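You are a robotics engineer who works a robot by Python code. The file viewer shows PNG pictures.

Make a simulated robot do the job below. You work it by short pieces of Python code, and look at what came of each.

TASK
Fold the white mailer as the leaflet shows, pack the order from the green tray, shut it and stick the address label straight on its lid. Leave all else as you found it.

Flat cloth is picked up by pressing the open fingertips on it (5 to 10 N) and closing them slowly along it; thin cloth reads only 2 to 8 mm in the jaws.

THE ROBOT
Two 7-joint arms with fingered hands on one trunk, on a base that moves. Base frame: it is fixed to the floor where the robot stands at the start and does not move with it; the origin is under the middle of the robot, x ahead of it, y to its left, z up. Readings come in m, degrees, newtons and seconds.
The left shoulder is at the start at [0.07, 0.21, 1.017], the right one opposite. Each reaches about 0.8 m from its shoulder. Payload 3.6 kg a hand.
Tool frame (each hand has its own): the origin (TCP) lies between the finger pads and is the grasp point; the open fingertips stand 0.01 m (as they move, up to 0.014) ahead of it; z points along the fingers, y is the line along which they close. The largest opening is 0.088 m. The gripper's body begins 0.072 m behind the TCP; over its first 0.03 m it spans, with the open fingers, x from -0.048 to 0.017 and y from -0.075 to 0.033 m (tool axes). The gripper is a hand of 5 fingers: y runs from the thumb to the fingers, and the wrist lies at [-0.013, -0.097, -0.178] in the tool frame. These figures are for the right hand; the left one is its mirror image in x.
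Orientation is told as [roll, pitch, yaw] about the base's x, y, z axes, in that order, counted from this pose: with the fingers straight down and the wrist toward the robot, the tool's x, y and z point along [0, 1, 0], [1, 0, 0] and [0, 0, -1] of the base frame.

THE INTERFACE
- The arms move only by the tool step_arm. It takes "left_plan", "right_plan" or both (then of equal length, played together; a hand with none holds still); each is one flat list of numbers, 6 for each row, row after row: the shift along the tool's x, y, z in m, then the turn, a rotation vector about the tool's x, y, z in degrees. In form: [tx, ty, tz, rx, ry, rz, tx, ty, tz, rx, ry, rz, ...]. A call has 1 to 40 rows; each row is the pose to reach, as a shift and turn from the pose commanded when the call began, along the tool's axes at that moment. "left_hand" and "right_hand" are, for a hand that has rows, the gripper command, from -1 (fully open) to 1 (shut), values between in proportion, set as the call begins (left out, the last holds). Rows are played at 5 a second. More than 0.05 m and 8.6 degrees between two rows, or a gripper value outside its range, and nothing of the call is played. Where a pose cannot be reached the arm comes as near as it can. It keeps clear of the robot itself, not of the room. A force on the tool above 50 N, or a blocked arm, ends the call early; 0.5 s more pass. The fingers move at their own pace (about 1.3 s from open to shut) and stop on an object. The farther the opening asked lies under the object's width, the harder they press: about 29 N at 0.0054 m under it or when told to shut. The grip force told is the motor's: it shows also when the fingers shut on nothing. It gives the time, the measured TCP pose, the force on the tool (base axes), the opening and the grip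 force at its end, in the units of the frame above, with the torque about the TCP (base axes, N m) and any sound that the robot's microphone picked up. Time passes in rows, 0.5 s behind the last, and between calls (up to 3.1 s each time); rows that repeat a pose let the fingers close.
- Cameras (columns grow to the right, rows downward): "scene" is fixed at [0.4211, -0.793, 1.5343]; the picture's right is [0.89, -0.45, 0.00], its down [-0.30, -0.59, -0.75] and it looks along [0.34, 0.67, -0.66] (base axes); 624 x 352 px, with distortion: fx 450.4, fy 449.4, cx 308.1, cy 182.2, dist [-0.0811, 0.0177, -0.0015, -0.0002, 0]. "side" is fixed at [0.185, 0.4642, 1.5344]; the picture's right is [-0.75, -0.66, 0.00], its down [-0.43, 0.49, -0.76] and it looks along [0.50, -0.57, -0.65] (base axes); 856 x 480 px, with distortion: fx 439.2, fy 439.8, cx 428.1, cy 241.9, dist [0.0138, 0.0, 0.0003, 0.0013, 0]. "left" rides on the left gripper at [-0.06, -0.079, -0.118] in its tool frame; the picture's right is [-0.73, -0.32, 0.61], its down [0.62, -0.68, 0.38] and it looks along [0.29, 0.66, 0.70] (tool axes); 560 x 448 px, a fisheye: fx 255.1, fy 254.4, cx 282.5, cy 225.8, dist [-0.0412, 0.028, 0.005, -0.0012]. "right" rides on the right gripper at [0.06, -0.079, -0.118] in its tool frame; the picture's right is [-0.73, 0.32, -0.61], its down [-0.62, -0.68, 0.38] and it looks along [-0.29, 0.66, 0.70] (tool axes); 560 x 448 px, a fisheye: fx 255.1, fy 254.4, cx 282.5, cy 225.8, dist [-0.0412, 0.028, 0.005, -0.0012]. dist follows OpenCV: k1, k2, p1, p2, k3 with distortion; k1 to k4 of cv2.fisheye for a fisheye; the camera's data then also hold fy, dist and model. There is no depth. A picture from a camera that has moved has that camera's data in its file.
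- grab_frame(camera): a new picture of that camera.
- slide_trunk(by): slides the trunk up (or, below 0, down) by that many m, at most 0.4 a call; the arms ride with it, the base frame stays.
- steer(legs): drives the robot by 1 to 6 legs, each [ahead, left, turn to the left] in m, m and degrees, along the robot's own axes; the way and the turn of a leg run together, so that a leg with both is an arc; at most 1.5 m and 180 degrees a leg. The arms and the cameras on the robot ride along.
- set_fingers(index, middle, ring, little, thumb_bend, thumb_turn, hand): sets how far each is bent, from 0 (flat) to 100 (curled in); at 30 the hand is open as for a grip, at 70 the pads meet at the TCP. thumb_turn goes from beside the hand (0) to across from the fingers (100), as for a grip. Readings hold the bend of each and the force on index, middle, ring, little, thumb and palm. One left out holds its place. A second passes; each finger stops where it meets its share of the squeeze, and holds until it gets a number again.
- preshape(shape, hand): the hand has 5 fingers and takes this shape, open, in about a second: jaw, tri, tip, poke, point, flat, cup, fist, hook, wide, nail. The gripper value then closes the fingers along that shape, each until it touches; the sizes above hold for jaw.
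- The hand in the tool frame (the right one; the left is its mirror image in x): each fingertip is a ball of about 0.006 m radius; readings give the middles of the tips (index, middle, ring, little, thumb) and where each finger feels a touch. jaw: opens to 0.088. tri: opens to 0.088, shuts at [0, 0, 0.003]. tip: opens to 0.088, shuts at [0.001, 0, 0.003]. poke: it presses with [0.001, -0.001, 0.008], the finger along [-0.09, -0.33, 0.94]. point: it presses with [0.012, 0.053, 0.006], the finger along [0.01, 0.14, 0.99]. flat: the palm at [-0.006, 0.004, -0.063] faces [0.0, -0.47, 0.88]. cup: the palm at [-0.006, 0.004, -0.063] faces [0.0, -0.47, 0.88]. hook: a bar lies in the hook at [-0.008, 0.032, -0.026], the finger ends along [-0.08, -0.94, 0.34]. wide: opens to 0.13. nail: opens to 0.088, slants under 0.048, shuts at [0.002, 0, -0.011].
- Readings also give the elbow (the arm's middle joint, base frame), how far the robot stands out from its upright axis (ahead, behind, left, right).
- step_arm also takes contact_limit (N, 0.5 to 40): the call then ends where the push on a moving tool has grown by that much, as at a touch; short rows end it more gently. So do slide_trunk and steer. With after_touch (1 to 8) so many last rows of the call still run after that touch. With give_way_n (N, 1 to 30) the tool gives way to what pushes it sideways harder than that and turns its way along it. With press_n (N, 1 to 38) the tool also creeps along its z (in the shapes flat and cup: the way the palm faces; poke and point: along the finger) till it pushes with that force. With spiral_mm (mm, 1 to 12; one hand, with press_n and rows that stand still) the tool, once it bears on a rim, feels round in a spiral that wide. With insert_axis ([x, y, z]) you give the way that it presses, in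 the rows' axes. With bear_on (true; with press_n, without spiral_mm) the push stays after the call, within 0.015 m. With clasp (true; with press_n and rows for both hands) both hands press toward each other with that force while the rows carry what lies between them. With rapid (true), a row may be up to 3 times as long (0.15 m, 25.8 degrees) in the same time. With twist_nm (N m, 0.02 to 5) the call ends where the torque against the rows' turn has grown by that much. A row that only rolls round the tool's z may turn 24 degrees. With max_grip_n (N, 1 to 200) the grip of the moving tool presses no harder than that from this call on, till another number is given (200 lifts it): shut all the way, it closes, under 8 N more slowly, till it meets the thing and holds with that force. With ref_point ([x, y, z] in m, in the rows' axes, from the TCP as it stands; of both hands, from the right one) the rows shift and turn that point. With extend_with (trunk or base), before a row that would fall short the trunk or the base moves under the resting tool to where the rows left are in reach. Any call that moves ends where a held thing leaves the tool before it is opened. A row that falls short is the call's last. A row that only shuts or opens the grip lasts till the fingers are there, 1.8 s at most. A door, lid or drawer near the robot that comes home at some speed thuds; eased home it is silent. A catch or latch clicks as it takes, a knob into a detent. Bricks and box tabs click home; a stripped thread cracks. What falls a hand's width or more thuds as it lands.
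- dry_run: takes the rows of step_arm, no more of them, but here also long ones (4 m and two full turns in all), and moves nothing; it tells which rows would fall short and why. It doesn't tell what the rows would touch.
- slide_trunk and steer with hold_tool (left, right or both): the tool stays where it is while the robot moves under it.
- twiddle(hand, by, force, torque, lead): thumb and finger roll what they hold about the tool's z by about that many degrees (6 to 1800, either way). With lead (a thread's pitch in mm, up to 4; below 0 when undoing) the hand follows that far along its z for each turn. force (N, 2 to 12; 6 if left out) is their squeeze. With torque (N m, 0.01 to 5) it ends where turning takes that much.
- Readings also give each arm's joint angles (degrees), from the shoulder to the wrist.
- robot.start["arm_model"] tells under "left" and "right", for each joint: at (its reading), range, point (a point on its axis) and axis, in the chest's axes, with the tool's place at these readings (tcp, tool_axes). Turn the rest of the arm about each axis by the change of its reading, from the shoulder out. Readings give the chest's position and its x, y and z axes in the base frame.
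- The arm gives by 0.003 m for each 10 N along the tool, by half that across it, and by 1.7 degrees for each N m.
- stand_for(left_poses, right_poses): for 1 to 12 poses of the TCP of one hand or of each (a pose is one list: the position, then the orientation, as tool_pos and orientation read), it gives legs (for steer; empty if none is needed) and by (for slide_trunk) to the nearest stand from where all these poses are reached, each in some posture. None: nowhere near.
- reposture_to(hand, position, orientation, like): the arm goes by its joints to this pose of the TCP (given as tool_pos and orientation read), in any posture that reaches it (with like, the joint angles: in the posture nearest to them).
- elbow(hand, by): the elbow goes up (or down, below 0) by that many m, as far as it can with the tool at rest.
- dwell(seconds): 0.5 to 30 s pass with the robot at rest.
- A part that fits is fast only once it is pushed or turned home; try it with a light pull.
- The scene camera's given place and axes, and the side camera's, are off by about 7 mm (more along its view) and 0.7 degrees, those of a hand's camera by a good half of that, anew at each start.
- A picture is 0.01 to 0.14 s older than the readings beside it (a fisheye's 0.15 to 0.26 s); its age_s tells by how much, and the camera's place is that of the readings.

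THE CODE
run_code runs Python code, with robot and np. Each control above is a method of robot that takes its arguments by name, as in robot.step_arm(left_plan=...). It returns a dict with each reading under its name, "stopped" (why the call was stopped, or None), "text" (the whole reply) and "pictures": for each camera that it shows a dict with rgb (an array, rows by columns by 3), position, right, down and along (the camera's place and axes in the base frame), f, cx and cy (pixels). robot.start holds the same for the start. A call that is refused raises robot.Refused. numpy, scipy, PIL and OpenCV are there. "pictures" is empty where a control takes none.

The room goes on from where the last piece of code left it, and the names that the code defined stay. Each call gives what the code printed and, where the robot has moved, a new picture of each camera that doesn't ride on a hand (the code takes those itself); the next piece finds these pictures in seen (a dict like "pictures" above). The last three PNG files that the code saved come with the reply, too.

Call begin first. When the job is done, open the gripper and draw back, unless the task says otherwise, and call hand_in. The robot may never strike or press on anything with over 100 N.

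Request:
begin()

```text
The code runs in /workdir/runs/start0.
t: 0.0
left_tool_pos: [0.5794, -0.0823, 1.1478]
left_orientation: [0.1, 0.1, 0.0]
left_ft_force: [0.0, 0.0, -0.5]
left_ft_torque: [0.02, -0.02, -0.01]
left_gripper_width: 0.0876
left_grasp_force: 0.0
left_shape: jaw
left_bend: [30.0, 30.0, 30.0, 30.0, 30.0, 97.0]
left_finger forces: [0.0, 0.0, 0.0, 0.0, 0.0, 0.0]
left_fingertips: [[-0.0054, 0.0491, 0.0022], [0.0087, 0.0492, 0.0033], [0.0234, 0.0502, 0.0005], [0.0363, 0.0479, -0.0158], [-0.0006, -0.0496, 0.001]]
left_joint angles: [136.4, -12.2, -116.4, 37.7, 118.3, -80.7, 45.4]
left_elbow: [0.2826, 0.1181, 1.2194]
right_tool_pos: [0.3891, -0.4064, 1.1447]
right_orientation: [0.0, 0.1, 0.0]
right_ft_force: [0.1, -0.7, 0.5]
right_ft_torque: [0.01, 0.0, 0.02]
right_gripper_width: 0.0876
right_grasp_force: 0.1
right_shape: jaw
right_bend: [30.0, 30.0, 30.0, 30.0, 30.0, 97.0]
right_finger forces: [0.0, 0.1, 0.0, 0.1, 0.0, 0.0]
right_fingertips: [[0.0051, 0.049, 0.0019], [-0.0098, 0.0499, 0.0037], [-0.0227, 0.0498, 0.0002], [-0.0357, 0.0482, -0.0156], [-0.0002, -0.0496, 0.0007]]
right_joint angles: [20.0, 120.5, 14.5, 99.5, 118.1, -80.9, 15.7]
right_elbow: [0.0399, -0.4716, 1.1785]
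trunk travel left (down, up): [-0.553, 0.387]
robot x, y, heading: [0.0003, 0.0013, 0.0]
stands out: [0.643, 0.267, 0.272, 0.546]
chest position: [0.0007, -0.0015, 1.0161]
chest axes: [[1.0, 0.0, -0.0021], [0.0, 1.0, 0.0019], [0.0021, -0.0019, 1.0]]
at 0 s; pictures: scene, side
```

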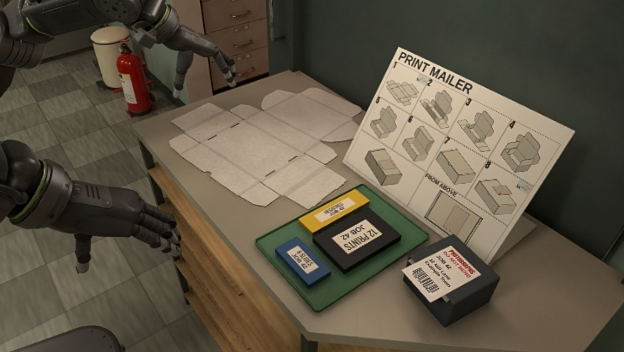

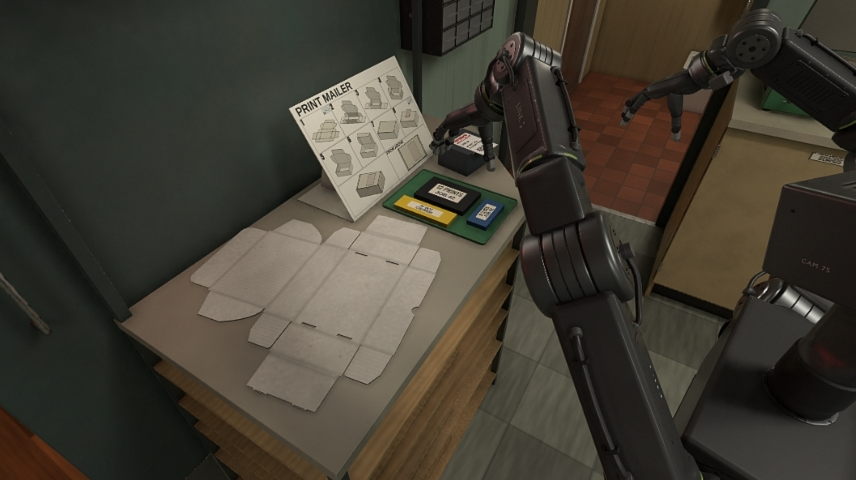

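```python
import cv2, json
from PIL import Image
print(robot.start.keys())
print(robot.start['arm_model'])
for c in ['left','right','scene','side']:
    r=robot.grab_frame(camera=c)
    p=r['pictures'][c]
    print(c,{k:v for k,v in p.items() if k!='rgb'})
    Image.fromarray(p['rgb']).save(f'{c}_0.png')
p=robot.grab_frame(camera='scene')['pictures']['scene']
Image.fromarray(p['rgb'][30:290,330:600]).resize((1080,1040),Image.LANCZOS).save('leaf.png')
Image.open('left_0.png').save('l0.png');Image.open('right_0.png').save('r0.png')
```

```text
dict_keys(['stopped', 'text', 't', 'left_tool_pos', 'left_orientation', 'left_ft_force', 'left_ft_torque', 'left_gripper_width', 'left_grasp_force', 'left_shape', 'left_bend', 'left_finger forces', 'left_fingertips', 'left_joint angles', 'left_elbow', 'right_tool_pos', 'right_orientation', 'right_ft_force', 'right_ft_torque', 'right_gripper_width', 'right_grasp_force', 'right_shape', 'right_bend', 'right_finger forces', 'right_fingertips', 'right_joint angles', 'right_elbow', 'trunk travel left (down, up)', 'robot x, y, heading', 'stands out', 'chest position', 'chest axes', 'pictures', 'arm_model'])
{'left': {'at': [136.36, -12.21, -116.41, 37.66, 118.35, -80.68, 45.4], 'range': [[-66.0, 170.0], [-23.0, 147.0], [-147.0, 147.0], [2.0, 144.0], [-164.0, 164.0], [-81.0, 81.0], [-172.0, 172.0]], 'point': [[0.0679, 0.1443, 0.0], [0.0679, 0.2122, -0.0001], [0.1298, 0.1929, 0.0651], [0.28, 0.1223, 0.2045], [0.3481, 0.0734, 0.2545], [0.4769, -0.0656, 0.3122], [0.5101, -0.0657, 0.2684]], 'axis': [[0.0, -1.0, 0.0019], [-0.7251, 0.0013, 0.6887], [-0.6731, 0.2101, -0.7091], [0.7142, 0.4336, -0.5495], [-0.6502, 0.7017, -0.2914], [-0.5672, -0.7035, -0.4282], [-0.6041, 0.002, 0.7969]], 'slides': [False, False, False, False, False, False, False], 'tcp':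 [0.5743, -0.0787, 0.1347], 'tool_axes': [[-0.0002, 1.0, -0.0027], [1.0, 0.0002, 0.0029], [0.0029, -0.0027, -1.0]]}, 'right': {'at': [19.95, 120.52, 14.46, 99.52, 118.1, -80.89, 15.69], 'range': [[-66.0, 170.0], [-23.0, 147.0], [-147.0, 147.0], [2.0, 144.0], [-164.0, 164.0], [-81.0, 81.0], [-172.0, 172.0]], 'point': [[0.0679, -0.1404, 0.0006], [0.0679, -0.2083, 0.0007], [0.0519, -0.2875, 0.0447], [0.0388, -0.4686, 0.1631], [0.1173, -0.4677, 0.2211], [0.2862, -0.4145, 0.3097], [0.3194, -0.4146, 0.2659]], 'axis': [[0.0, -1.0, 0.0019], [-0.9393, -0.0007, -0.3432], [-0.1743, -0.8605, 0.4787], [-0.5208, 0.4931, 0.6968], [0.853, 0.2684, 0.4476], [0.2156, -0.9622, 0.1661], [0.6044, -0.0022, -0.7967]], 'slides': [False, False, False, False, False, False, False], 'tcp': [0.3836, -0.4024, 0.1322], 'tool_axes': [[-0.0001, 1.0, -0.0028], [1.0, 0.0001, 0.0032], [0.0032, -0.0028, -1.0]]}}
left {'position': array([ 0.4998, -0.1431,  1.2669]), 'right': array([-0.3238, -0.7251, -0.6077]), 'down': array([-0.6817,  0.6243, -0.3815]), 'along': array([ 0.6561,  0.2908, -0.6965]), 'f': 255.1, 'cx': 282.5, 'cy': 225.8, 'fy': 254.4, 'dist': array([-0.0412,  0.028 ,  0.005 , -0.0012]), 'model': 'fisheye', 'age_s': 0.217}
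right {'position': array([ 0.3093, -0.3475,  1.2638]), 'right': array([ 0.3219, -0.7279,  0.6054]), 'down': array([-0.6815, -0.6221, -0.3856]), 'along': array([ 0.6573, -0.2884, -0.6963]), 'f': 255.1, 'cx': 282.5, 'cy': 225.8, 'fy': 254.4, 'dist': array([-0.0412,  0.028 ,  0.005 , -0.0012]), 'model': 'fisheye', 'age_s': 0.201}
scene {'position': array([ 0.4211, -0.793 ,  1.5343]), 'right': array([ 0.8918, -0.4525,  0.    ]), 'down': array([-0.2974, -0.5861, -0.7537]), 'along': array([ 0.3411,  0.6721, -0.6572]), 'f': 450.4, 'cx': 308.1, 'cy': 182.2, 'fy': 449.4, 'dist': array([-0.0811,  0.0177, -0.0015, -0.0002,  0.    ]), 'model': 'radial', 'age_s': 0.087}
side {'position': array([0.185 , 0.4642, 1.5344]), 'right': array([-0.7485, -0.6632,  0.    ]), 'down': array([-0.4319,  0.4874, -0.7589]), 'along': array([ 0.5033, -0.568 , -0.6512]), 'f': 439.2, 'cx': 428.1, 'cy': 241.9, 'fy': 439.8, 'dist': array([0.0138, 0.    , 0.0003, 0.0013, 0.    ]), 'model': 'radial', 'age_s': 0.06}
at 0 s; pictures: leaf.png, l0.png, r0.png
```

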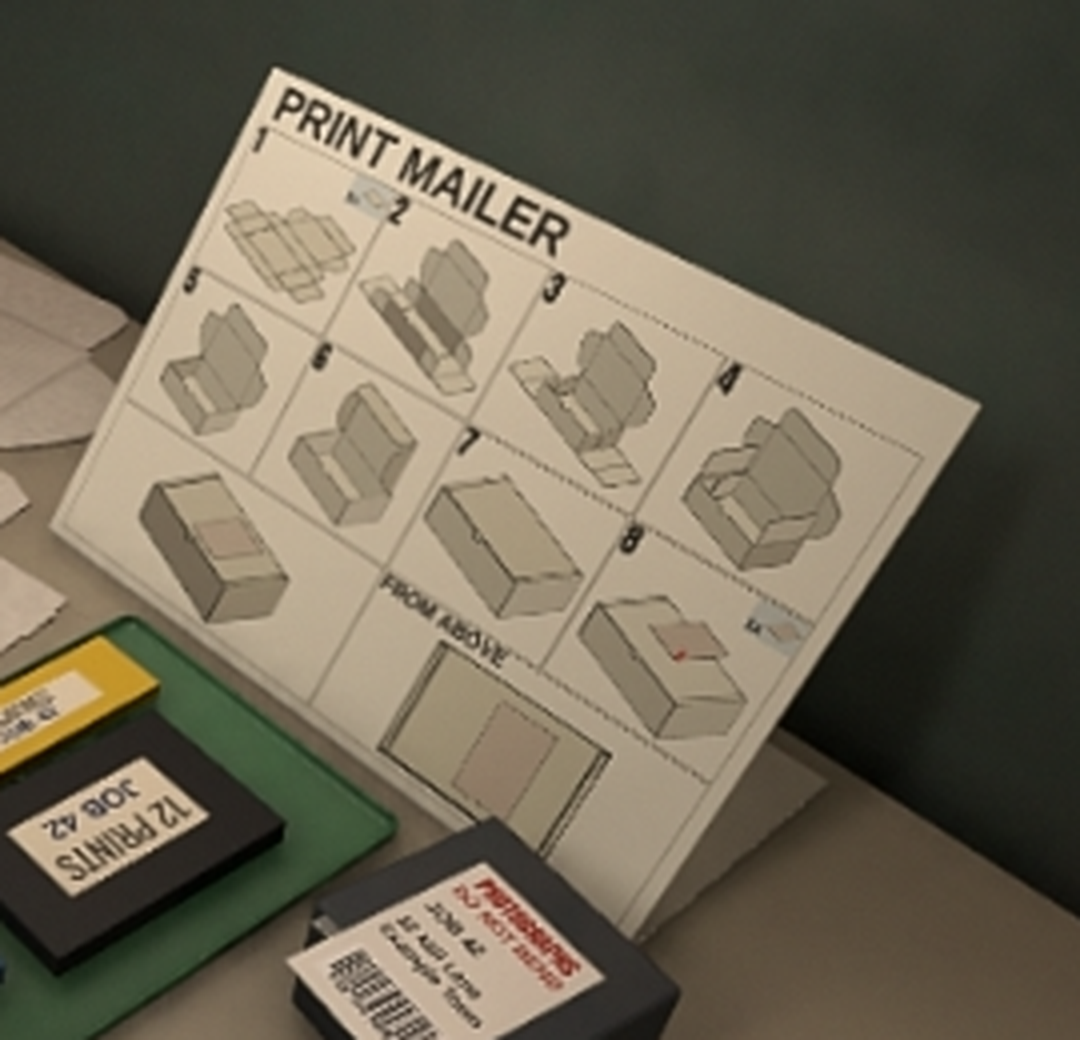

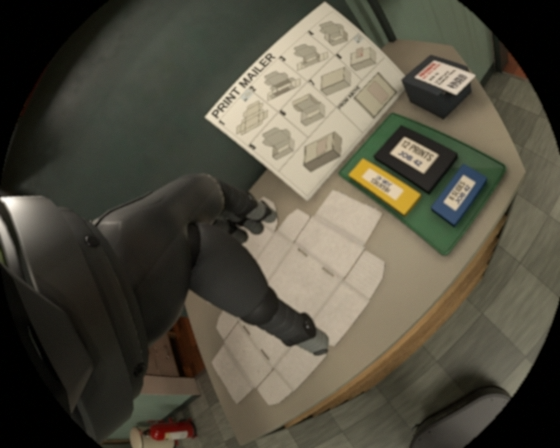

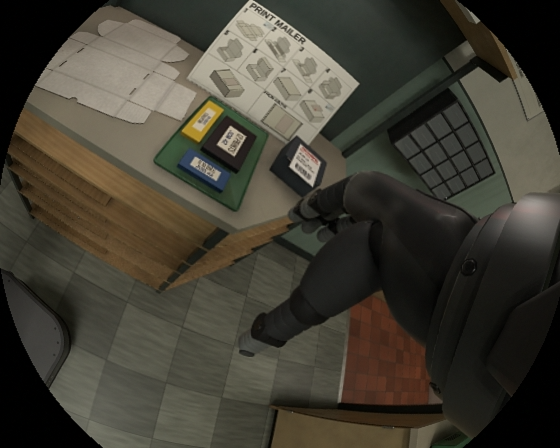

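```python
from scipy.spatial.transform import Rotation as Rot
from scipy.optimize import least_squares
from PIL import ImageDraw
np.set_printoptions(precision=4,suppress=True,linewidth=160)
def Rcam(p):
    R=np.array([p['right'],p['down'],p['along']],float)
    u,s,vt=np.linalg.svd(R);return u@vt
def KK(p): return np.array([[p['f'],0,p['cx']],[0,p['fy'],p['cy']],[0,0,1.]])
def proj(p,X):
    X=np.atleast_2d(np.array(X,float)); Y=(X-np.array(p['position']))@Rcam(p).T
    if p['model']=='fisheye':
        r=np.hypot(Y[:,0],Y[:,1])+1e-12; th=np.arctan2(r,Y[:,2]); k=p['dist']
        td=th*(1+k[0]*th**2+k[1]*th**4+k[2]*th**6+k[3]*th**8)
        return np.c_[p['f']*td*Y[:,0]/r+p['cx'],p['fy']*td*Y[:,1]/r+p['cy']]
    x=Y[:,0]/Y[:,2];y=Y[:,1]/Y[:,2];k1,k2,p1,p2,k3=p['dist'];r2=x*x+y*y
    a=1+k1*r2+k2*r2**2+k3*r2**3
    return np.c_[p['f']*(x*a+2*p1*x*y+p2*(r2+2*x*x))+p['cx'],p['fy']*(y*a+p1*(r2+2*y*y)+2*p2*x*y)+p['cy']]
def ray(p,uv):
    uv=np.array(uv,float)
    if p['model']=='fisheye':
        x=(uv[0]-p['cx'])/p['f'];y=(uv[1]-p['cy'])/p['fy'];td=np.hypot(x,y)+1e-12;k=p['dist'];th=td
        for i in range(20):
            th-= (th*(1+k[0]*th**2+k[1]*th**4+k[2]*th**6+k[3]*th**8)-td)/(1+3*k[0]*th**2+5*k[1]*th**4+7*k[2]*th**6+9*k[3]*th**8)
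        d=np.array([np.sin(th)*x/td,np.sin(th)*y/td,np.cos(th)])
    else:
        q=cv2.undistortPoints(uv.reshape(1,1,2),KK(p),np.array(p['dist'],float)).ravel();d=np.array([q[0],q[1],1.]);d/=np.linalg.norm(d)
    return Rcam(p).T@d
def onz(p,uv,z):
    d=ray(p,uv);o=np.array(p['position']);return o+d*(z-o[2])/d[2]
def tri(obs):
    A=np.zeros((3,3));b=np.zeros(3)
    for p,uv in obs:
        d=ray(p,uv);M=np.eye(3)-np.outer(d,d);A+=M;b+=M@np.array(p['position'])
    X=np.linalg.solve(A,b)
    return X,[np.round(proj(p,X)[0]-uv,1) for p,uv in obs]
def grab(c): return robot.grab_frame(camera=c)['pictures'][c]
def crop(p,box,s=4,name='c.png',grid=20,pts=None):
    x0,y0,x1,y1=box
    im=Image.fromarray(p['rgb']).crop(box).resize((int((x1-x0)*s),int((y1-y0)*s)),Image.BICUBIC)
    d=ImageDraw.Draw(im)
    if grid:
        for x in range((x0//grid+1)*grid,x1,grid):
            X=(x-x0+.5)*s; d.line([X,0,X,8],fill=(255,255,0)); d.text((X+2,8),str(x),fill=(255,255,0))
        for y in range((y0//grid+1)*grid,y1,grid):
            Y=(y-y0+.5)*s; d.line([0,Y,8,Y],fill=(255,255,0)); d.text((10,Y-5),str(y),fill=(255,255,0))
    if pts is not None:
        for q in proj(p,pts):
            X=(q[0]-x0+.5)*s;Y=(q[1]-y0+.5)*s;d.ellipse([X-2,Y-2,X+2,Y+2],fill=(255,0,0))
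    im.save(name);return im
def ortho(p,z,xr,yr,res=0.001,name='o.png',grid=0.05,gain=1.0):
    # image: up=+x, right=-y
    xs=np.arange(xr[1],xr[0],-res);ys=np.arange(yr[1],yr[0],-res)
    X,Y=np.meshgrid(xs,ys,indexing='ij');uv=proj(p,np.c_[X.ravel(),Y.ravel(),np.full(X.size,z)]).astype(np.float32)
    im=cv2.remap(p['rgb'],uv[:,0].reshape(X.shape),uv[:,1].reshape(X.shape),cv2.INTER_CUBIC)
    im=np.clip(im.astype(float)*gain,0,255).astype(np.uint8)
    I=Image.fromarray(im);d=ImageDraw.Draw(I)
    if grid:
        for x in np.arange(np.ceil(xr[0]/grid)*grid,xr[1],grid):
            r=(xr[1]-x)/res;d.line([0,r,10,r],fill=(255,255,0));d.text((12,r-5),'%.2f'%x,fill=(255,255,0))
            for y in np.arange(np.ceil(yr[0]/grid)*grid,yr[1],grid):
                c=(yr[1]-y)/res;d.ellipse([c-1,r-1,c+1,r+1],fill=(255,0,0))
        for y in np.arange(np.ceil(yr[0]/grid)*grid,yr[1],grid):
            c=(yr[1]-y)/res;d.line([c,0,c,10],fill=(255,255,0));d.text((c-12,12),'%.2f'%y,fill=(255,255,0))
    if name:I.save(name)
    return I
P0={c:grab(c) for c in ['left','right','scene','side']}
crop(P0['scene'],(120,60,400,240),4,'a.png');crop(P0['side'],(170,180,470,430),4,'b.png')
```

```text
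at 0 s; pictures: a.png, b.png
```

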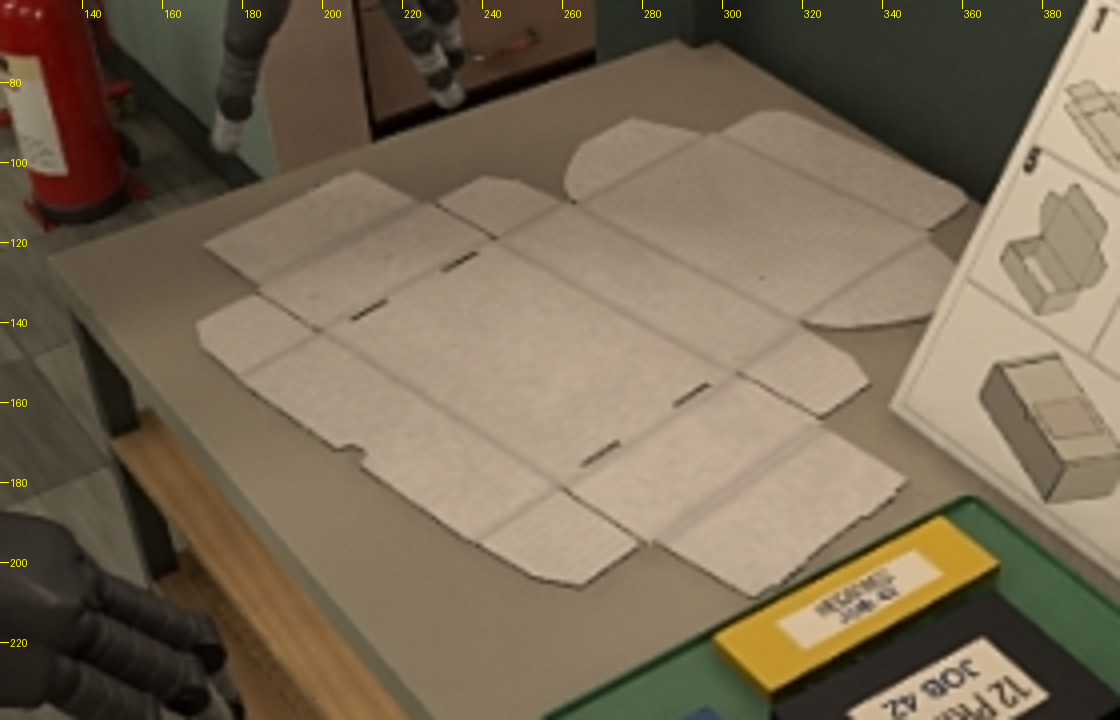

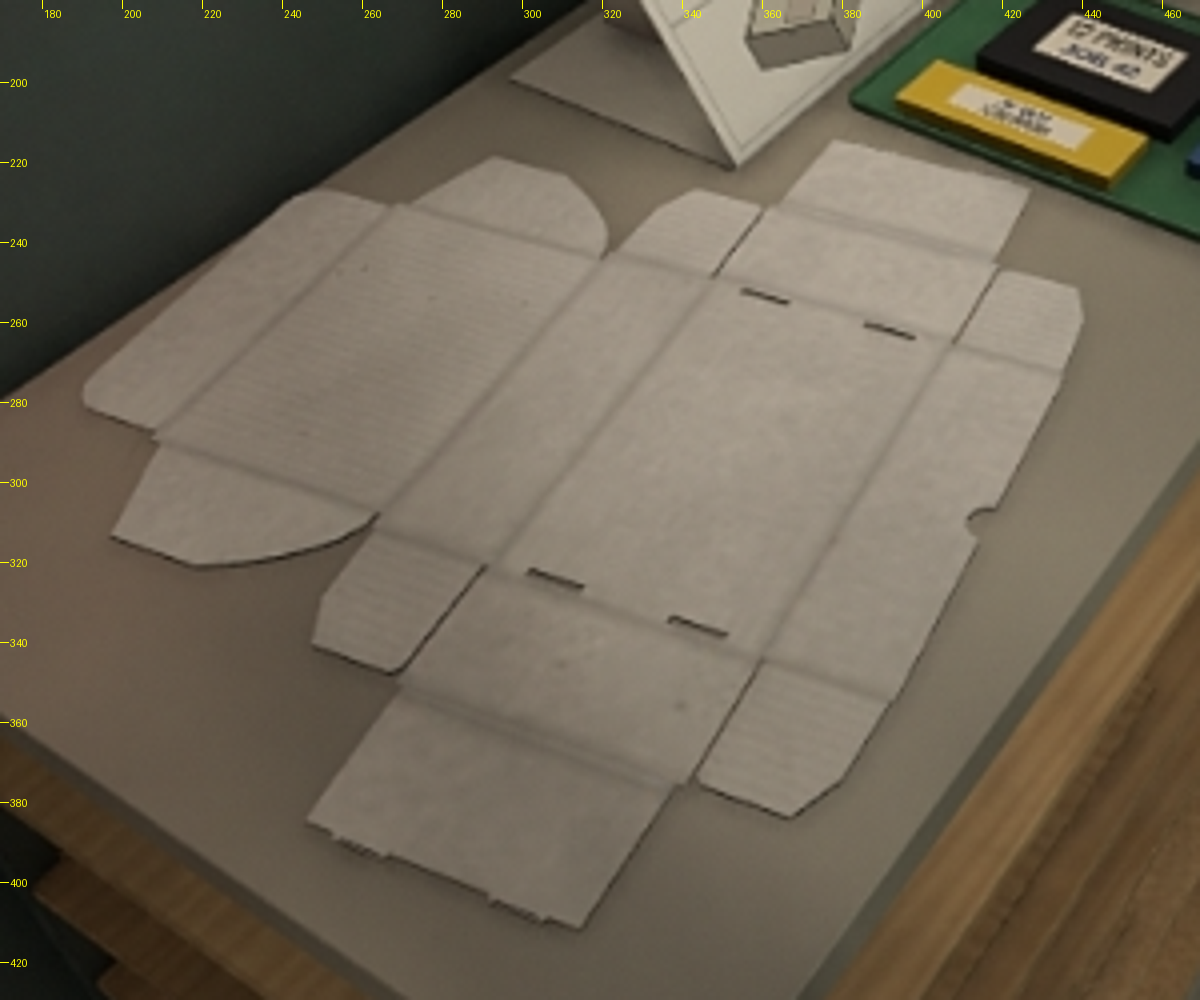

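```python
def c2(box,s,X,Y): return (box[0]+X/s-.5,box[1]+Y/s-.5)
A=lambda X,Y:c2((120,60),4,X,Y);B=lambda X,Y:c2((170,180),4,X,Y)
pairs=[(A(369,310),B(698,627)),(A(460,262),B(555,579)),(A(601,454),B(889,331)),(A(691,395),B(765,296)),(A(204,244),B(582,927)),(A(907,482),B(834,141))]
for a,b in pairs: print(tri([(P0['scene'],a),(P0['side'],b)]))
```

```text
(array([0.6389, 0.1832, 0.8543]), [array([ 2. , -2.1]), array([3. , 2.7])])
(array([0.7121, 0.2108, 0.8541]), [array([ 2. , -2.3]), array([3.1, 3. ])])
(array([ 0.7166, -0.0208,  0.8536]), [array([ 2.1, -2.3]), array([2.4, 2.3])])
(array([0.7889, 0.0068, 0.8543]), [array([ 2.1, -2.6]), array([2.5, 2.6])])
(array([0.5599, 0.3118, 0.8537]), [array([ 1.8, -1.7]), array([3.2, 2.8])])
(array([ 0.8674, -0.122 ,  0.8523]), [array([ 2.2, -2.9]), array([2.3, 2.5])])
at 0 s; pictures: none, as the robot has not moved
```

```python
ortho(P0['side'],0.854,(0.42,1.12),(-0.6,0.5),0.001,'a.png',gain=1.3);ortho(P0['scene'],0.854,(0.42,1.12),(-0.6,0.5),0.001,'b.png',gain=1.3)
```

```text
at 0 s; pictures: a.png, b.png
```

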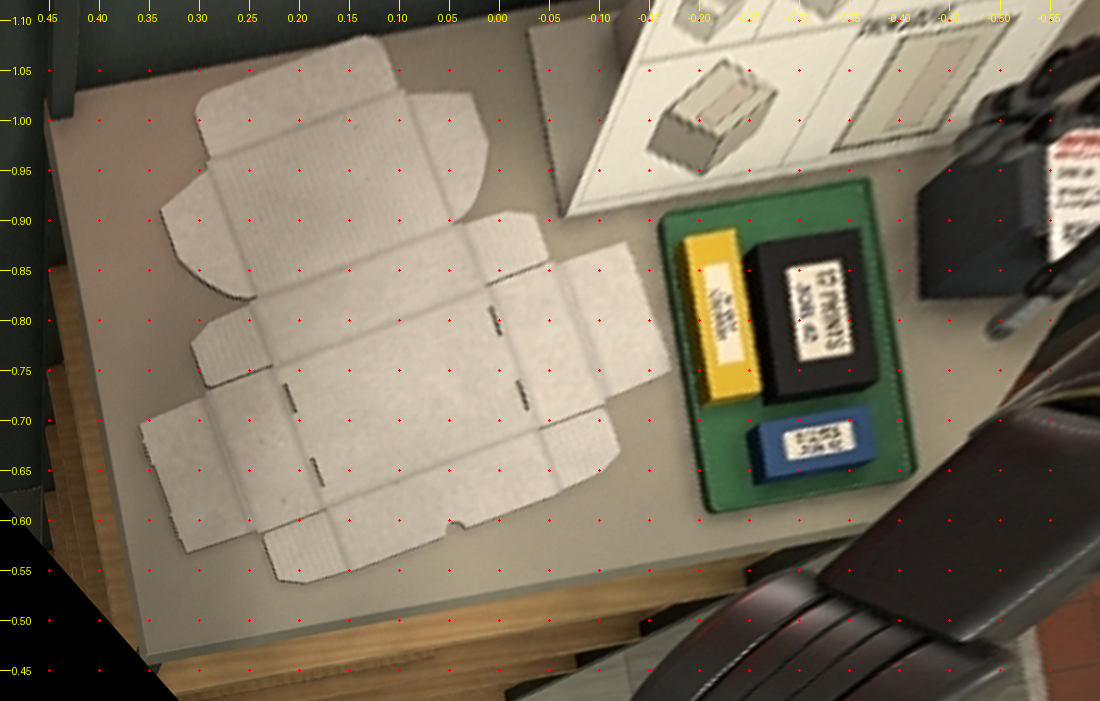

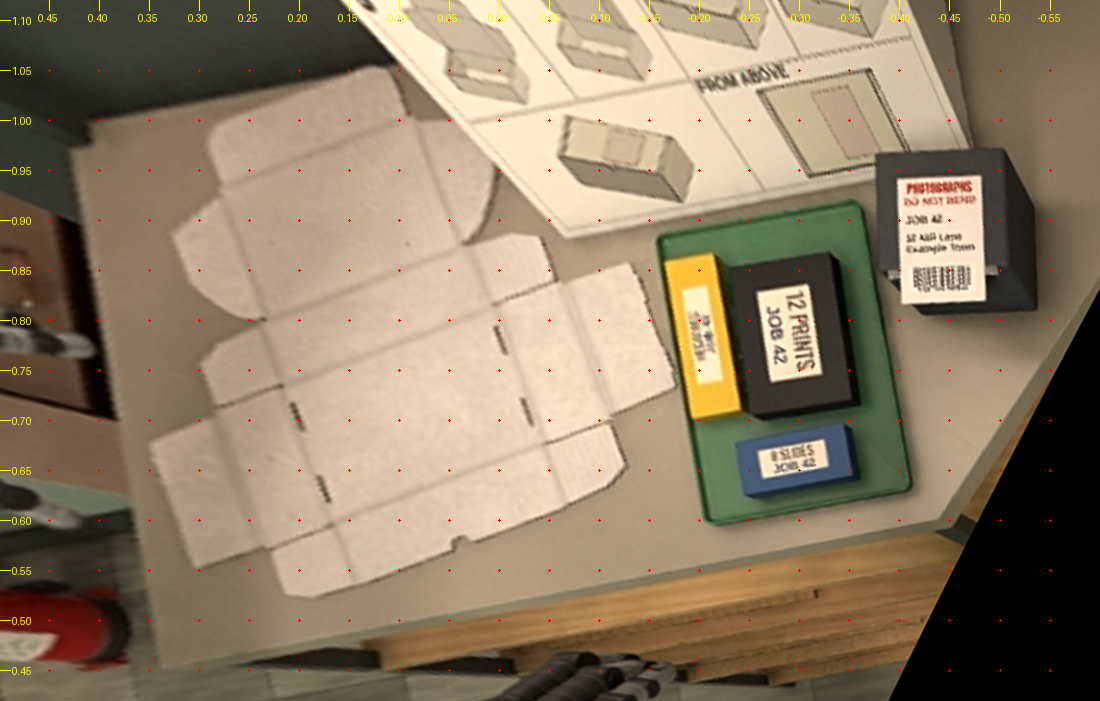

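```python
R0=np.array([[0,1,0],[1,0,0],[0,0,-1.]])
def Rt(rpy): return Rot.from_euler('xyz',rpy,degrees=True).as_matrix()@R0
def rpy(R): return Rot.from_matrix(R@R0.T).as_euler('xyz',degrees=True)
S=dict(robot.start)
def upd(r):
    for k,v in r.items():
        if k!='pictures': S[k]=v
    return r
def pose(h): return np.array(S[h+'_tool_pos'],float),Rt(S[h+'_orientation'])
AM=robot.start['arm_model']
def fk(h,q,pts=False):
    m=AM[h];T=np.eye(4);P=[];Ax=[]
    for i in range(7):
        a=np.array(m['axis'][i]);a=a/np.linalg.norm(a);p=np.array(m['point'][i])
        P.append(T[:3,:3]@p+T[:3,3]);Ax.append(T[:3,:3]@a)
        th=np.radians(q[i]-m['at'][i]);K=np.array([[0,-a[2],a[1]],[a[2],0,-a[0]],[-a[1],a[0],0]])
        R=np.eye(3)+np.sin(th)*K+(1-np.cos(th))*K@K
        M=np.eye(4);M[:3,:3]=R;M[:3,3]=p-R@p;T=T@M
    p=T[:3,:3]@np.array(m['tcp'])+T[:3,3];R=T[:3,:3]@np.array(m['tool_axes']).T
    return (p,R,np.array(P),np.array(Ax)) if pts else (p,R)
for h in ['left','right']:
    p,R,P,Ax=fk(h,AM[h]['at'],True);print(p,P)
    print(np.linalg.norm(P[3]-P[1]),np.linalg.norm(P[5]-P[3]),np.linalg.norm(p-P[5]), R.T@(P[5]-p), R.T@(P[6]-p))
ortho(P0['side'],0.25,(-0.4,0.6),(-0.5,0.5),0.002,'a.png',gain=2,grid=0.1);ortho(P0['left'],0.25,(-0.4,0.6),(-0.5,0.5),0.002,'b.png',gain=2,grid=0.1);ortho(P0['scene'],0.25,(-0.4,0.6),(-0.5,0.5),0.002,'c.png',gain=2,grid=0.1)
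```

```text
[ 0.5743 -0.0787  0.1347] [[ 0.0679  0.1443  0.    ]
 [ 0.0679  0.2122 -0.0001]
 [ 0.1298  0.1929  0.0651]
 [ 0.28    0.1223  0.2045]
 [ 0.3481  0.0734  0.2545]
 [ 0.4769 -0.0656  0.3122]
 [ 0.5101 -0.0657  0.2684]]
0.308106442646044 0.292703450611707 0.20289066020889185 [ 0.0126 -0.0969 -0.1778] [ 0.0127 -0.0638 -0.1339]
[ 0.3836 -0.4024  0.1322] [[ 0.0679 -0.1404  0.0006]
 [ 0.0679 -0.2083  0.0007]
 [ 0.0519 -0.2875  0.0447]
 [ 0.0388 -0.4686  0.1631]
 [ 0.1173 -0.4677  0.2211]
 [ 0.2862 -0.4145  0.3097]
 [ 0.3194 -0.4146  0.2659]]
0.3081828353429178 0.29261771990089736 0.20282854828647762 [-0.0126 -0.0968 -0.1778] [-0.0126 -0.0638 -0.1339]
at 0 s; pictures: a.png, b.png, c.png
```

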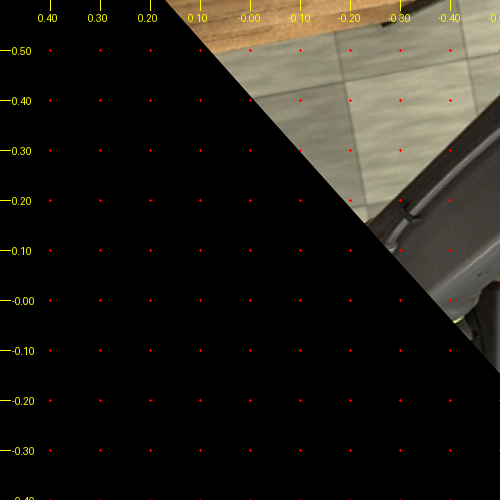

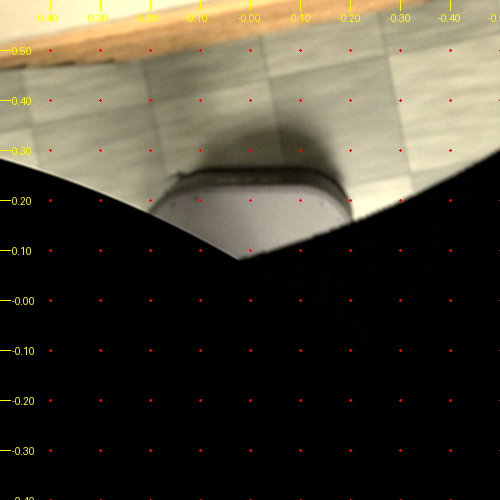

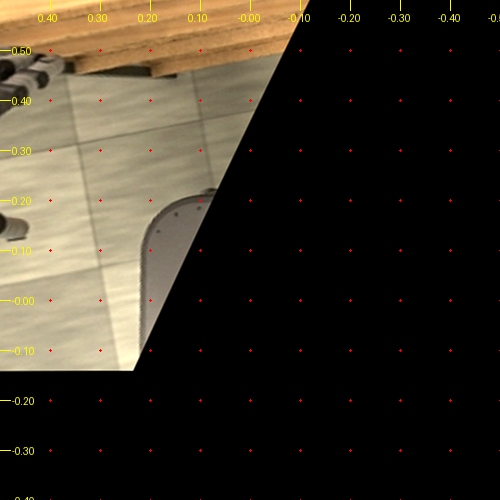

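```python
CMD={}
def sync(h=None):
    for k in ([h] if h else ['left','right']): CMD[k]=pose(k)
sync()
def rep(hs=('left','right')):
    for h in hs:
        print(h[0].upper(),'p',np.array(S[h+'_tool_pos']),'o',S[h+'_orientation'],'F',S[h+'_ft_force'],'w',S[h+'_gripper_width'],'g',S[h+'_grasp_force'],'ff',S[h+'_finger forces'],'q',np.round(S[h+'_joint angles']).astype(int).tolist())
r=upd(robot.slide_trunk(by=0.17));print(r['text'])
r=upd(robot.steer(legs=[[0.15,-0.03,0],[0,0,15]]));print(r['text'])
sync()
```

```text
t: 2.7
left_tool_pos: [0.5798, -0.0841, 1.3179]
left_orientation: [0.1, 0.2, 0.0]
left_ft_force: [0.0, -0.3, 0.2]
left_ft_torque: [0.01, -0.02, -0.02]
left_gripper_width: 0.0876
left_grasp_force: 0.1
left_shape: jaw
left_bend: [30.0, 30.0, 30.0, 30.0, 30.0, 97.0]
left_finger forces: [0.0, 0.0, 0.1, 0.0, 0.0, 0.1]
left_fingertips: [[-0.0054, 0.0491, 0.0022], [0.0087, 0.0492, 0.0033], [0.0234, 0.0502, 0.0005], [0.0363, 0.0479, -0.0158], [-0.0006, -0.0496, 0.001]]
left_joint angles: [136.2, -12.5, -116.4, 36.9, 118.3, -81.0, 45.0]
left_elbow: [0.2825, 0.1172, 1.3911]
right_tool_pos: [0.3899, -0.407, 1.3154]
right_orientation: [0.0, 0.1, 0.0]
right_ft_force: [-0.5, 0.0, 0.2]
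right_ft_torque: [-0.01, -0.02, 0.02]
right_gripper_width: 0.0876
right_grasp_force: 0.1
right_shape: jaw
right_bend: [30.0, 30.0, 30.0, 30.0, 30.0, 97.0]
right_finger forces: [0.1, 0.0, 0.0, 0.1, 0.1, 0.1]
right_fingertips: [[0.0051, 0.049, 0.0019], [-0.0098, 0.0499, 0.0037], [-0.0227, 0.0498, 0.0002], [-0.0357, 0.0482, -0.0156], [-0.0002, -0.0496, 0.0007]]
right_joint angles: [19.8, 120.6, 14.6, 99.4, 118.2, -81.0, 15.7]
right_elbow: [0.0423, -0.4714, 1.3477]
trunk travel left (down, up): [-0.723, 0.217]
robot x, y, heading: [0.0003, 0.0013, 0.0]
stands out: [0.644, 0.267, 0.272, 0.546]
chest position: [0.0022, -0.0013, 1.1857]
chest axes: [[1.0, 0.0, -0.0023], [0.0, 1.0, 0.0021], [0.0023, -0.0021, 1.0]]
t: 5.8
left_tool_pos: [0.7317, 0.0419, 1.3183]
left_orientation: [0.1, 0.1, 15.4]
left_ft_force: [0.2, -0.3, -0.5]
left_ft_torque: [0.01, 0.01, -0.03]
left_gripper_width: 0.0876
left_grasp_force: 0.0
left_shape: jaw
left_bend: [30.0, 30.0, 30.0, 30.0, 30.0, 97.0]
left_finger forces: [0.0, 0.0, 0.0, 0.0, 0.0, 0.0]
left_fingertips: [[-0.0054, 0.0491, 0.0022], [0.0087, 0.0492, 0.0033], [0.0234, 0.0502, 0.0005], [0.0363, 0.0479, -0.0158], [-0.0006, -0.0496, 0.001]]
left_joint angles: [136.3, -12.4, -116.3, 37.0, 118.3, -81.0, 45.1]
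left_elbow: [0.3918, 0.1578, 1.3896]
right_tool_pos: [0.6315, -0.3206, 1.3153]
right_orientation: [0.2, 0.1, 15.3]
right_ft_force: [-0.1, 0.0, 0.2]
right_ft_torque: [-0.01, 0.02, 0.0]
right_gripper_width: 0.0876
right_grasp_force: 0.0
right_shape: jaw
right_bend: [30.0, 30.0, 30.0, 30.0, 30.0, 97.0]
right_finger forces: [0.1, 0.1, 0.0, 0.0, 0.0, 0.1]
right_fingertips: [[0.0051, 0.049, 0.0019], [-0.0098, 0.0499, 0.0037], [-0.0227, 0.0498, 0.0002], [-0.0357, 0.0482, -0.0156], [-0.0002, -0.0496, 0.0007]]
right_joint angles: [19.8, 120.6, 14.6, 99.3, 118.3, -81.0, 15.6]
right_elbow: [0.3152, -0.4698, 1.3475]
trunk travel left (down, up): [-0.722, 0.218]
robot x, y, heading: [0.1515, -0.0293, 15.3]
stands out: [0.643, 0.267, 0.271, 0.546]
chest position: [0.1535, -0.0331, 1.1854]
chest axes: [[0.9644, 0.2644, -0.0021], [-0.2644, 0.9644, 0.0022], [0.0026, -0.0016, 1.0]]
at 6 s; pictures: scene, side
```

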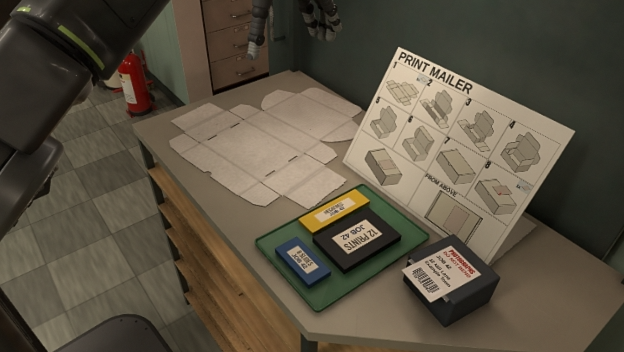

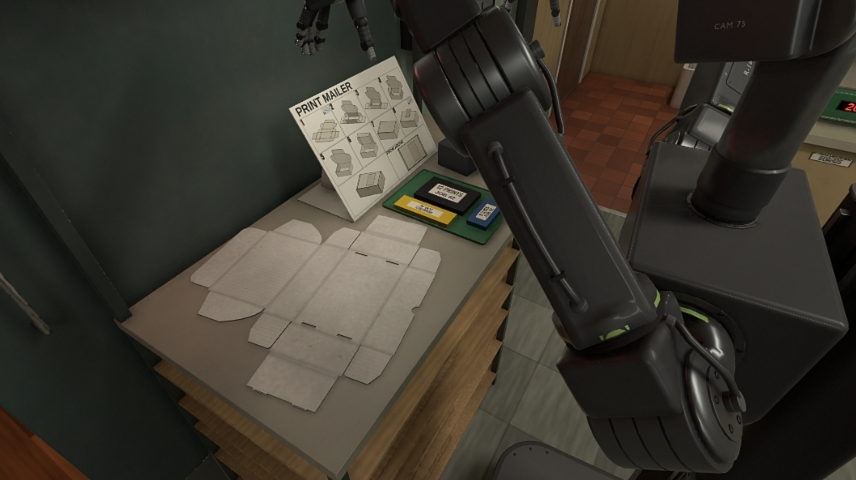

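```python
def chest(): return np.array(S['chest position'],float),np.array(S['chest axes'],float).T
def fkw(h,q,ch=None,pts=False):
    c,C=ch or chest();o=fk(h,q,pts)
    if pts: return c+C@o[0],C@o[1],o[2]@C.T+c,o[3]@C.T
    return c+C@o[0],C@o[1]
def ik(h,p,R,q0=None,ch=None,wc=0.02,n=150):
    rg=np.array(AM[h]['range']);q=np.array(q0 if q0 is not None else S[h+'_joint angles'],float);mid=rg.mean(1);hw=(rg[:,1]-rg[:,0])/2
    for it in range(n):
        pp,RR,P,Ax=fkw(h,q,ch,True)
        e=np.r_[p-pp,0.2*Rot.from_matrix(R@RR.T).as_rotvec()]
        J=np.r_[np.cross(Ax,pp-P).T,0.2*Ax.T]
        x=(q-mid)/hw
        Ji=J.T@np.linalg.inv(J@J.T+1e-4*np.eye(6))
        g=-wc*5*x**5*(it<n-15)
        dq=Ji@e+(np.eye(7)-Ji@J)@g
        m=np.abs(dq).max()
        if m>0.2:dq*=0.2/m
        q=np.clip(q+np.degrees(dq),rg[:,0],rg[:,1])
        if m<1e-4 : break
    pp,RR,P,Ax=fkw(h,q,ch,True)
    return q,np.linalg.norm(p-pp),np.degrees(Rot.from_matrix(R@RR.T).magnitude()),P[3]
def interp(a,b,n):
    rv=Rot.from_matrix(a[1].T@b[1]).as_rotvec()
    return [(a[0]+(b[0]-a[0])*k/n,a[1]@Rot.from_rotvec(rv*k/n).as_matrix()) for k in range(1,n+1)]
def nsteps(a,b,ds,da):
    return max(1,int(np.ceil(np.linalg.norm(b[0]-a[0])/ds-1e-6)),int(np.ceil(np.degrees(Rot.from_matrix(a[1].T@b[1]).magnitude())/da-1e-6)))
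def rows(c,path):
    out=[]
    for p,R in path: out+=list(c[1].T@(p-c[0]))+list(Rot.from_matrix(c[1].T@R).as_rotvec(degrees=True))
    return [float(x) for x in out]
def play(paths,quiet=False,**kw):
    # paths: dict hand->list of poses of equal length
    n=len(next(iter(paths.values())));r=None
    for i in range(0,n,40):
        a={h+'_plan':rows(CMD[h],pt[i:i+40]) for h,pt in paths.items()}
        r=upd(robot.step_arm(**a,**kw))
        for h,pt in paths.items():
            tgt=pt[i:i+40][-1];m=pose(h)
            F=np.array(S[h+'_ft_force'])
            if r['stopped'] or 'press_n' in kw or 'give_way_n' in kw or np.linalg.norm(m[0]-tgt[0])>0.004+0.0004*np.linalg.norm(F) or np.linalg.norm(F)<1.5: CMD[h]=m if np.linalg.norm(F)<1.5 else (m[0]-comp(m[1],F),m[1])
            else: CMD[h]=tgt
        ex=[l for l in r['text'].split('\n') if not l.startswith(('left_','right_','t:','trunk travel','robot x','stands out','chest '))]
        if ex: print('>>',' | '.join(ex))
        if r['stopped']: print('STOPPED',r['stopped']);break
    if not quiet: rep(list(paths.keys()))
    return r
def comp(R,F):
    f=R.T@F;return R@(f*np.array([0.00015,0.00015,0.0003]))
def go(L=None,R=None,ds=0.03,da=7,hold=0,quiet=False,**kw):
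    # L,R : pose or list of poses (waypoints, equal count)
    W={h:(w if isinstance(w,list) else [w]) for h,w in (('left',L),('right',R)) if w is not None}
    paths={h:[] for h in W};cur={h:CMD[h] for h in W}
    for k in range(max(len(w) for w in W.values())):
        tg={}
        for h in W:
            w=W[h][min(k,len(W[h])-1)];tg[h]=(np.array(w[0],float),w[1] if w[1] is not None else cur[h][1])
        n=max(nsteps(cur[h],tg[h],ds,da) for h in W)
        for h in W: paths[h]+=interp(cur[h],tg[h],n);cur[h]=tg[h]
    for h in W: paths[h]+=[cur[h]]*hold
    return play(paths,quiet=quiet,**kw)
def repost(h,p,R,like=None):
    kw=dict(hand=h,position=[float(x) for x in p],orientation=[float(x) for x in rpy(R)])
    if like is not None: kw['like']=[float(x) for x in like]
    r=upd(robot.reposture_to(**kw));sync(h);print(r['stopped']);rep([h]);return r
CAMT={'left':(np.array([-0.06,-0.079,-0.118]),np.array([[-0.73,-0.32,0.61],[0.62,-0.68,0.38],[0.29,0.66,0.70]])),
      'right':(np.array([0.06,-0.079,-0.118]),np.array([[-0.73,0.32,-0.61],[-0.62,-0.68,0.38],[-0.29,0.66,0.70]]))}
for h in ['left','right']:
    print(h,fkw(h,S[h+'_joint angles'])[0],S[h+'_tool_pos'])
# leaflet corners
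for a,b in [((398.5,46.5),(289,107)),((575,131),(394,56)),((342.5,161.5),(353.5,221))]: print(tri([(P0['scene'],a),(P0['side'],b)]))
rng=np.random.default_rng(0)
for h,p in [('left',[0.62,0.2,1.05]),('right',[0.75,-0.25,1.08])]:
  for k in range(6):
    rg=np.array(AM[h]['range']);q,e,a,el=ik(h,np.array(p),Rt([0,0,20]),q0=rg.mean(1)+rng.uniform(-.5,.5,7)*(rg[:,1]-rg[:,0])*0.6)
    print(h,np.round(q),round(e,4),round(a,1),el)
```

```text
left [0.7286 0.043  1.3204] [0.7317, 0.0419, 1.3183]
right [ 0.6301 -0.3199  1.3166] [0.6315, -0.3206, 1.3153]
(array([ 1.0366, -0.0346,  1.1156]), [array([ 1.8, -3.9]), array([2.2, 3.8])])
(array([ 1.1156, -0.4433,  1.1126]), [array([ 2.2, -3.6]), array([1.1, 2.4])])
(array([ 0.8921, -0.0611,  0.8553]), [array([ 2. , -2.7]), array([2.2, 2.5])])
left [  38.  -23.   -6.  132.  153.   81. -172.] 0.1776 52.8 [0.3826 0.1227 0.9802]
left [ 41. -23.   0. 123. -61. -81. -31.] 0.2182 51.7 [0.3938 0.1286 0.9909]
left [ 41. -23.   0. 123. -61. -81. -31.] 0.2182 51.7 [0.3938 0.1286 0.9909]
left [ -66.  147.   97.  144. -164.   81.  172.] 0.3061 132.1 [0.3643 0.3927 1.2998]
left [  32.  -22.  -13.  144. -164.   81.  172.] 0.2478 76.1 [0.3624 0.1197 0.9614]
left [-55. 147.  57. 117.  72. -64.  93.] 0.003 0.6 [0.3466 0.3918 1.328 ]
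right [  98.   78.  -86.  107. -101.   67. -154.] 0.0 0.0 [ 0.4401 -0.4753  1.2005]
right [ -21.  147.  -15.  107. -164.  -14.  -46.] 0.0248 10.8 [ 0.4329 -0.3525  1.4116]
right [ 90.  78. -77. 107.  78. -69.  26.] 0.0 0.0 [ 0.4418 -0.4745  1.1921]
right [ 89.  78. -76. 107.  78. -69.  26.] 0.0 0.0 [ 0.442  -0.4744  1.1911]
right [-23. 115.  20. 107.  94. -45.  28.] 0.0 0.0 [ 0.4244 -0.4575  1.304 ]
right [-20. 147. -12. 107.  -9.  14. 154.] 0.0132 4.5 [ 0.4284 -0.3524  1.4147]
at 6 s; pictures: none, as the robot has not moved
```

```python
def best_ik(h,p,R,n=12,ch=None,seed=0,show=True):
    rng=np.random.default_rng(seed);rg=np.array(AM[h]['range']);mid=rg.mean(1);hw=(rg[:,1]-rg[:,0])/2;out=[]
    for k in range(n):
        q0=S[h+'_joint angles'] if k==0 else np.array([30,50,-30,80,rng.choice([-60,0,60]),0,0])+rng.uniform(-1,1,7)*[40,40,50,30,50,50,80]
        q,e,a,el=ik(h,np.array(p,float),R,q0=np.clip(q0,rg[:,0],rg[:,1]),ch=ch)
        if e<0.002 and a<1: out.append((np.abs((q-mid)/hw).max(),q,el))
    out.sort(key=lambda t:t[0])
    if show:
        for m,q,el in out[:4]: print(h,round(m,2),np.round(q),el)
    return out
def dry(h,path):
    r=robot.dry_run(**{h+'_plan':rows(CMD[h],path)});print('DRY',r['text'][:600])
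    return r
tp=(np.array([0.80,-0.33,1.04]),Rt([0,-25,-15]))
best_ik('right',*tp)
dry('right',[tp])
```

```text
right 0.69 [-29. 112.  12. 114.  29. -53. 100.] [ 0.4285 -0.4673  1.2748]
right 0.81 [ 47.  81. -48. 114.  26. -65.  73.] [ 0.4153 -0.488   1.1528]
right 0.81 [ 46.  81. -47. 114.  26. -66.  73.] [ 0.4152 -0.4879  1.1515]
right 0.82 [ 37.  79. -36. 114.  26. -67.  71.] [ 0.4148 -0.4864  1.1399]
DRY every row is in reach
right fingertips at the last pose, as now bent (base frame): [[0.844, -0.337, 1.06], [0.842, -0.35, 1.06], [0.837, -0.364, 1.063], [0.826, -0.374, 1.076], [0.756, -0.318, 1.019]]
at 6 s; pictures: scene, side
```

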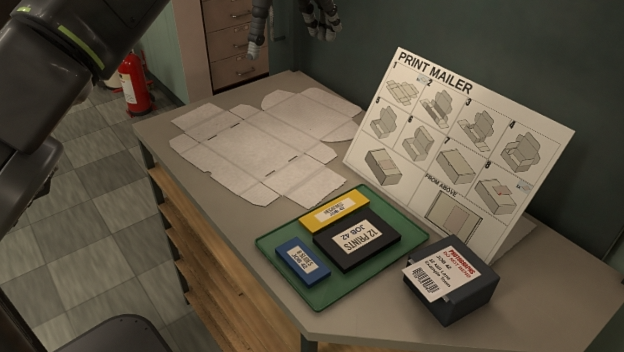

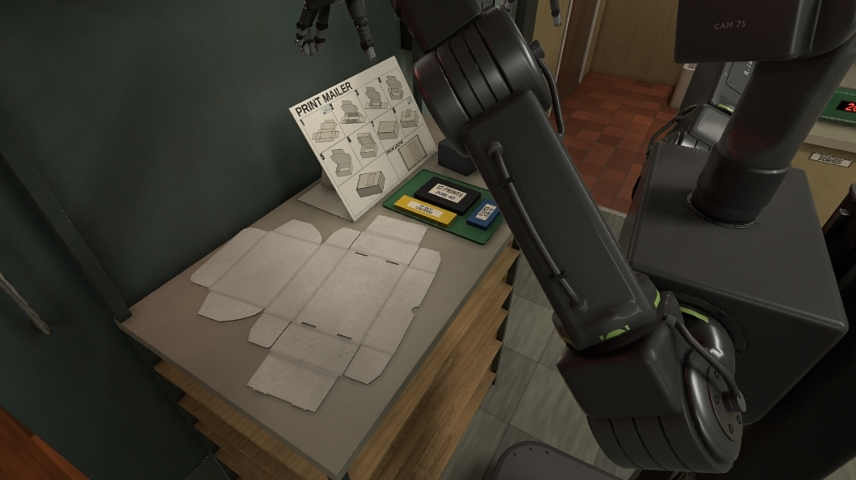

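```python
go(R=tp)
p=grab('right');Image.fromarray(p['rgb']).resize((1120,896),Image.BICUBIC).save('a.png')
def plane_view(p,o,ex,ey,w,h,res,name='o.png',gain=1.0):
    a=np.arange(0,w,res);b=np.arange(0,h,res);Bb,Aa=np.meshgrid(b,a,indexing='ij')
    X=np.array(o)+Aa.reshape(-1,1)*np.array(ex)+Bb.reshape(-1,1)*np.array(ey);uv=proj(p,X).astype(np.float32)
    im=cv2.remap(p['rgb'],uv[:,0].reshape(Aa.shape),uv[:,1].reshape(Aa.shape),cv2.INTER_CUBIC)
    I=Image.fromarray(np.clip(im*gain,0,255).astype(np.uint8))
    if name:I.save(name)
    return I
def unit(v): v=np.array(v,float);return v/np.linalg.norm(v)
LO=np.array([1.0366,-0.0346,1.1156]);Lx=unit(np.array([1.1156,-0.4433,1.1126])-LO);Ly=unit(np.array([0.8921,-0.0611,0.8553])-LO)
plane_view(p,LO-0.01*Lx-0.01*Ly,Lx,Ly,0.44,0.32,0.0004,'b.png')
```

```text
>> right joints allow a turn about the tool's z of: [120.0, -180.0]
R p [ 0.7983 -0.3312  1.0416] o [0.1, -24.9, -14.8] F [0.1, 0.5, -1.0] w 0.0878 g 0.1 ff [0.1, 0.0, 0.0, 0.0, 0.1, 0.0] q [-28, 109, 13, 115, 29, -54, 98]
at 9 s; pictures: scene, side, a.png, b.png
```

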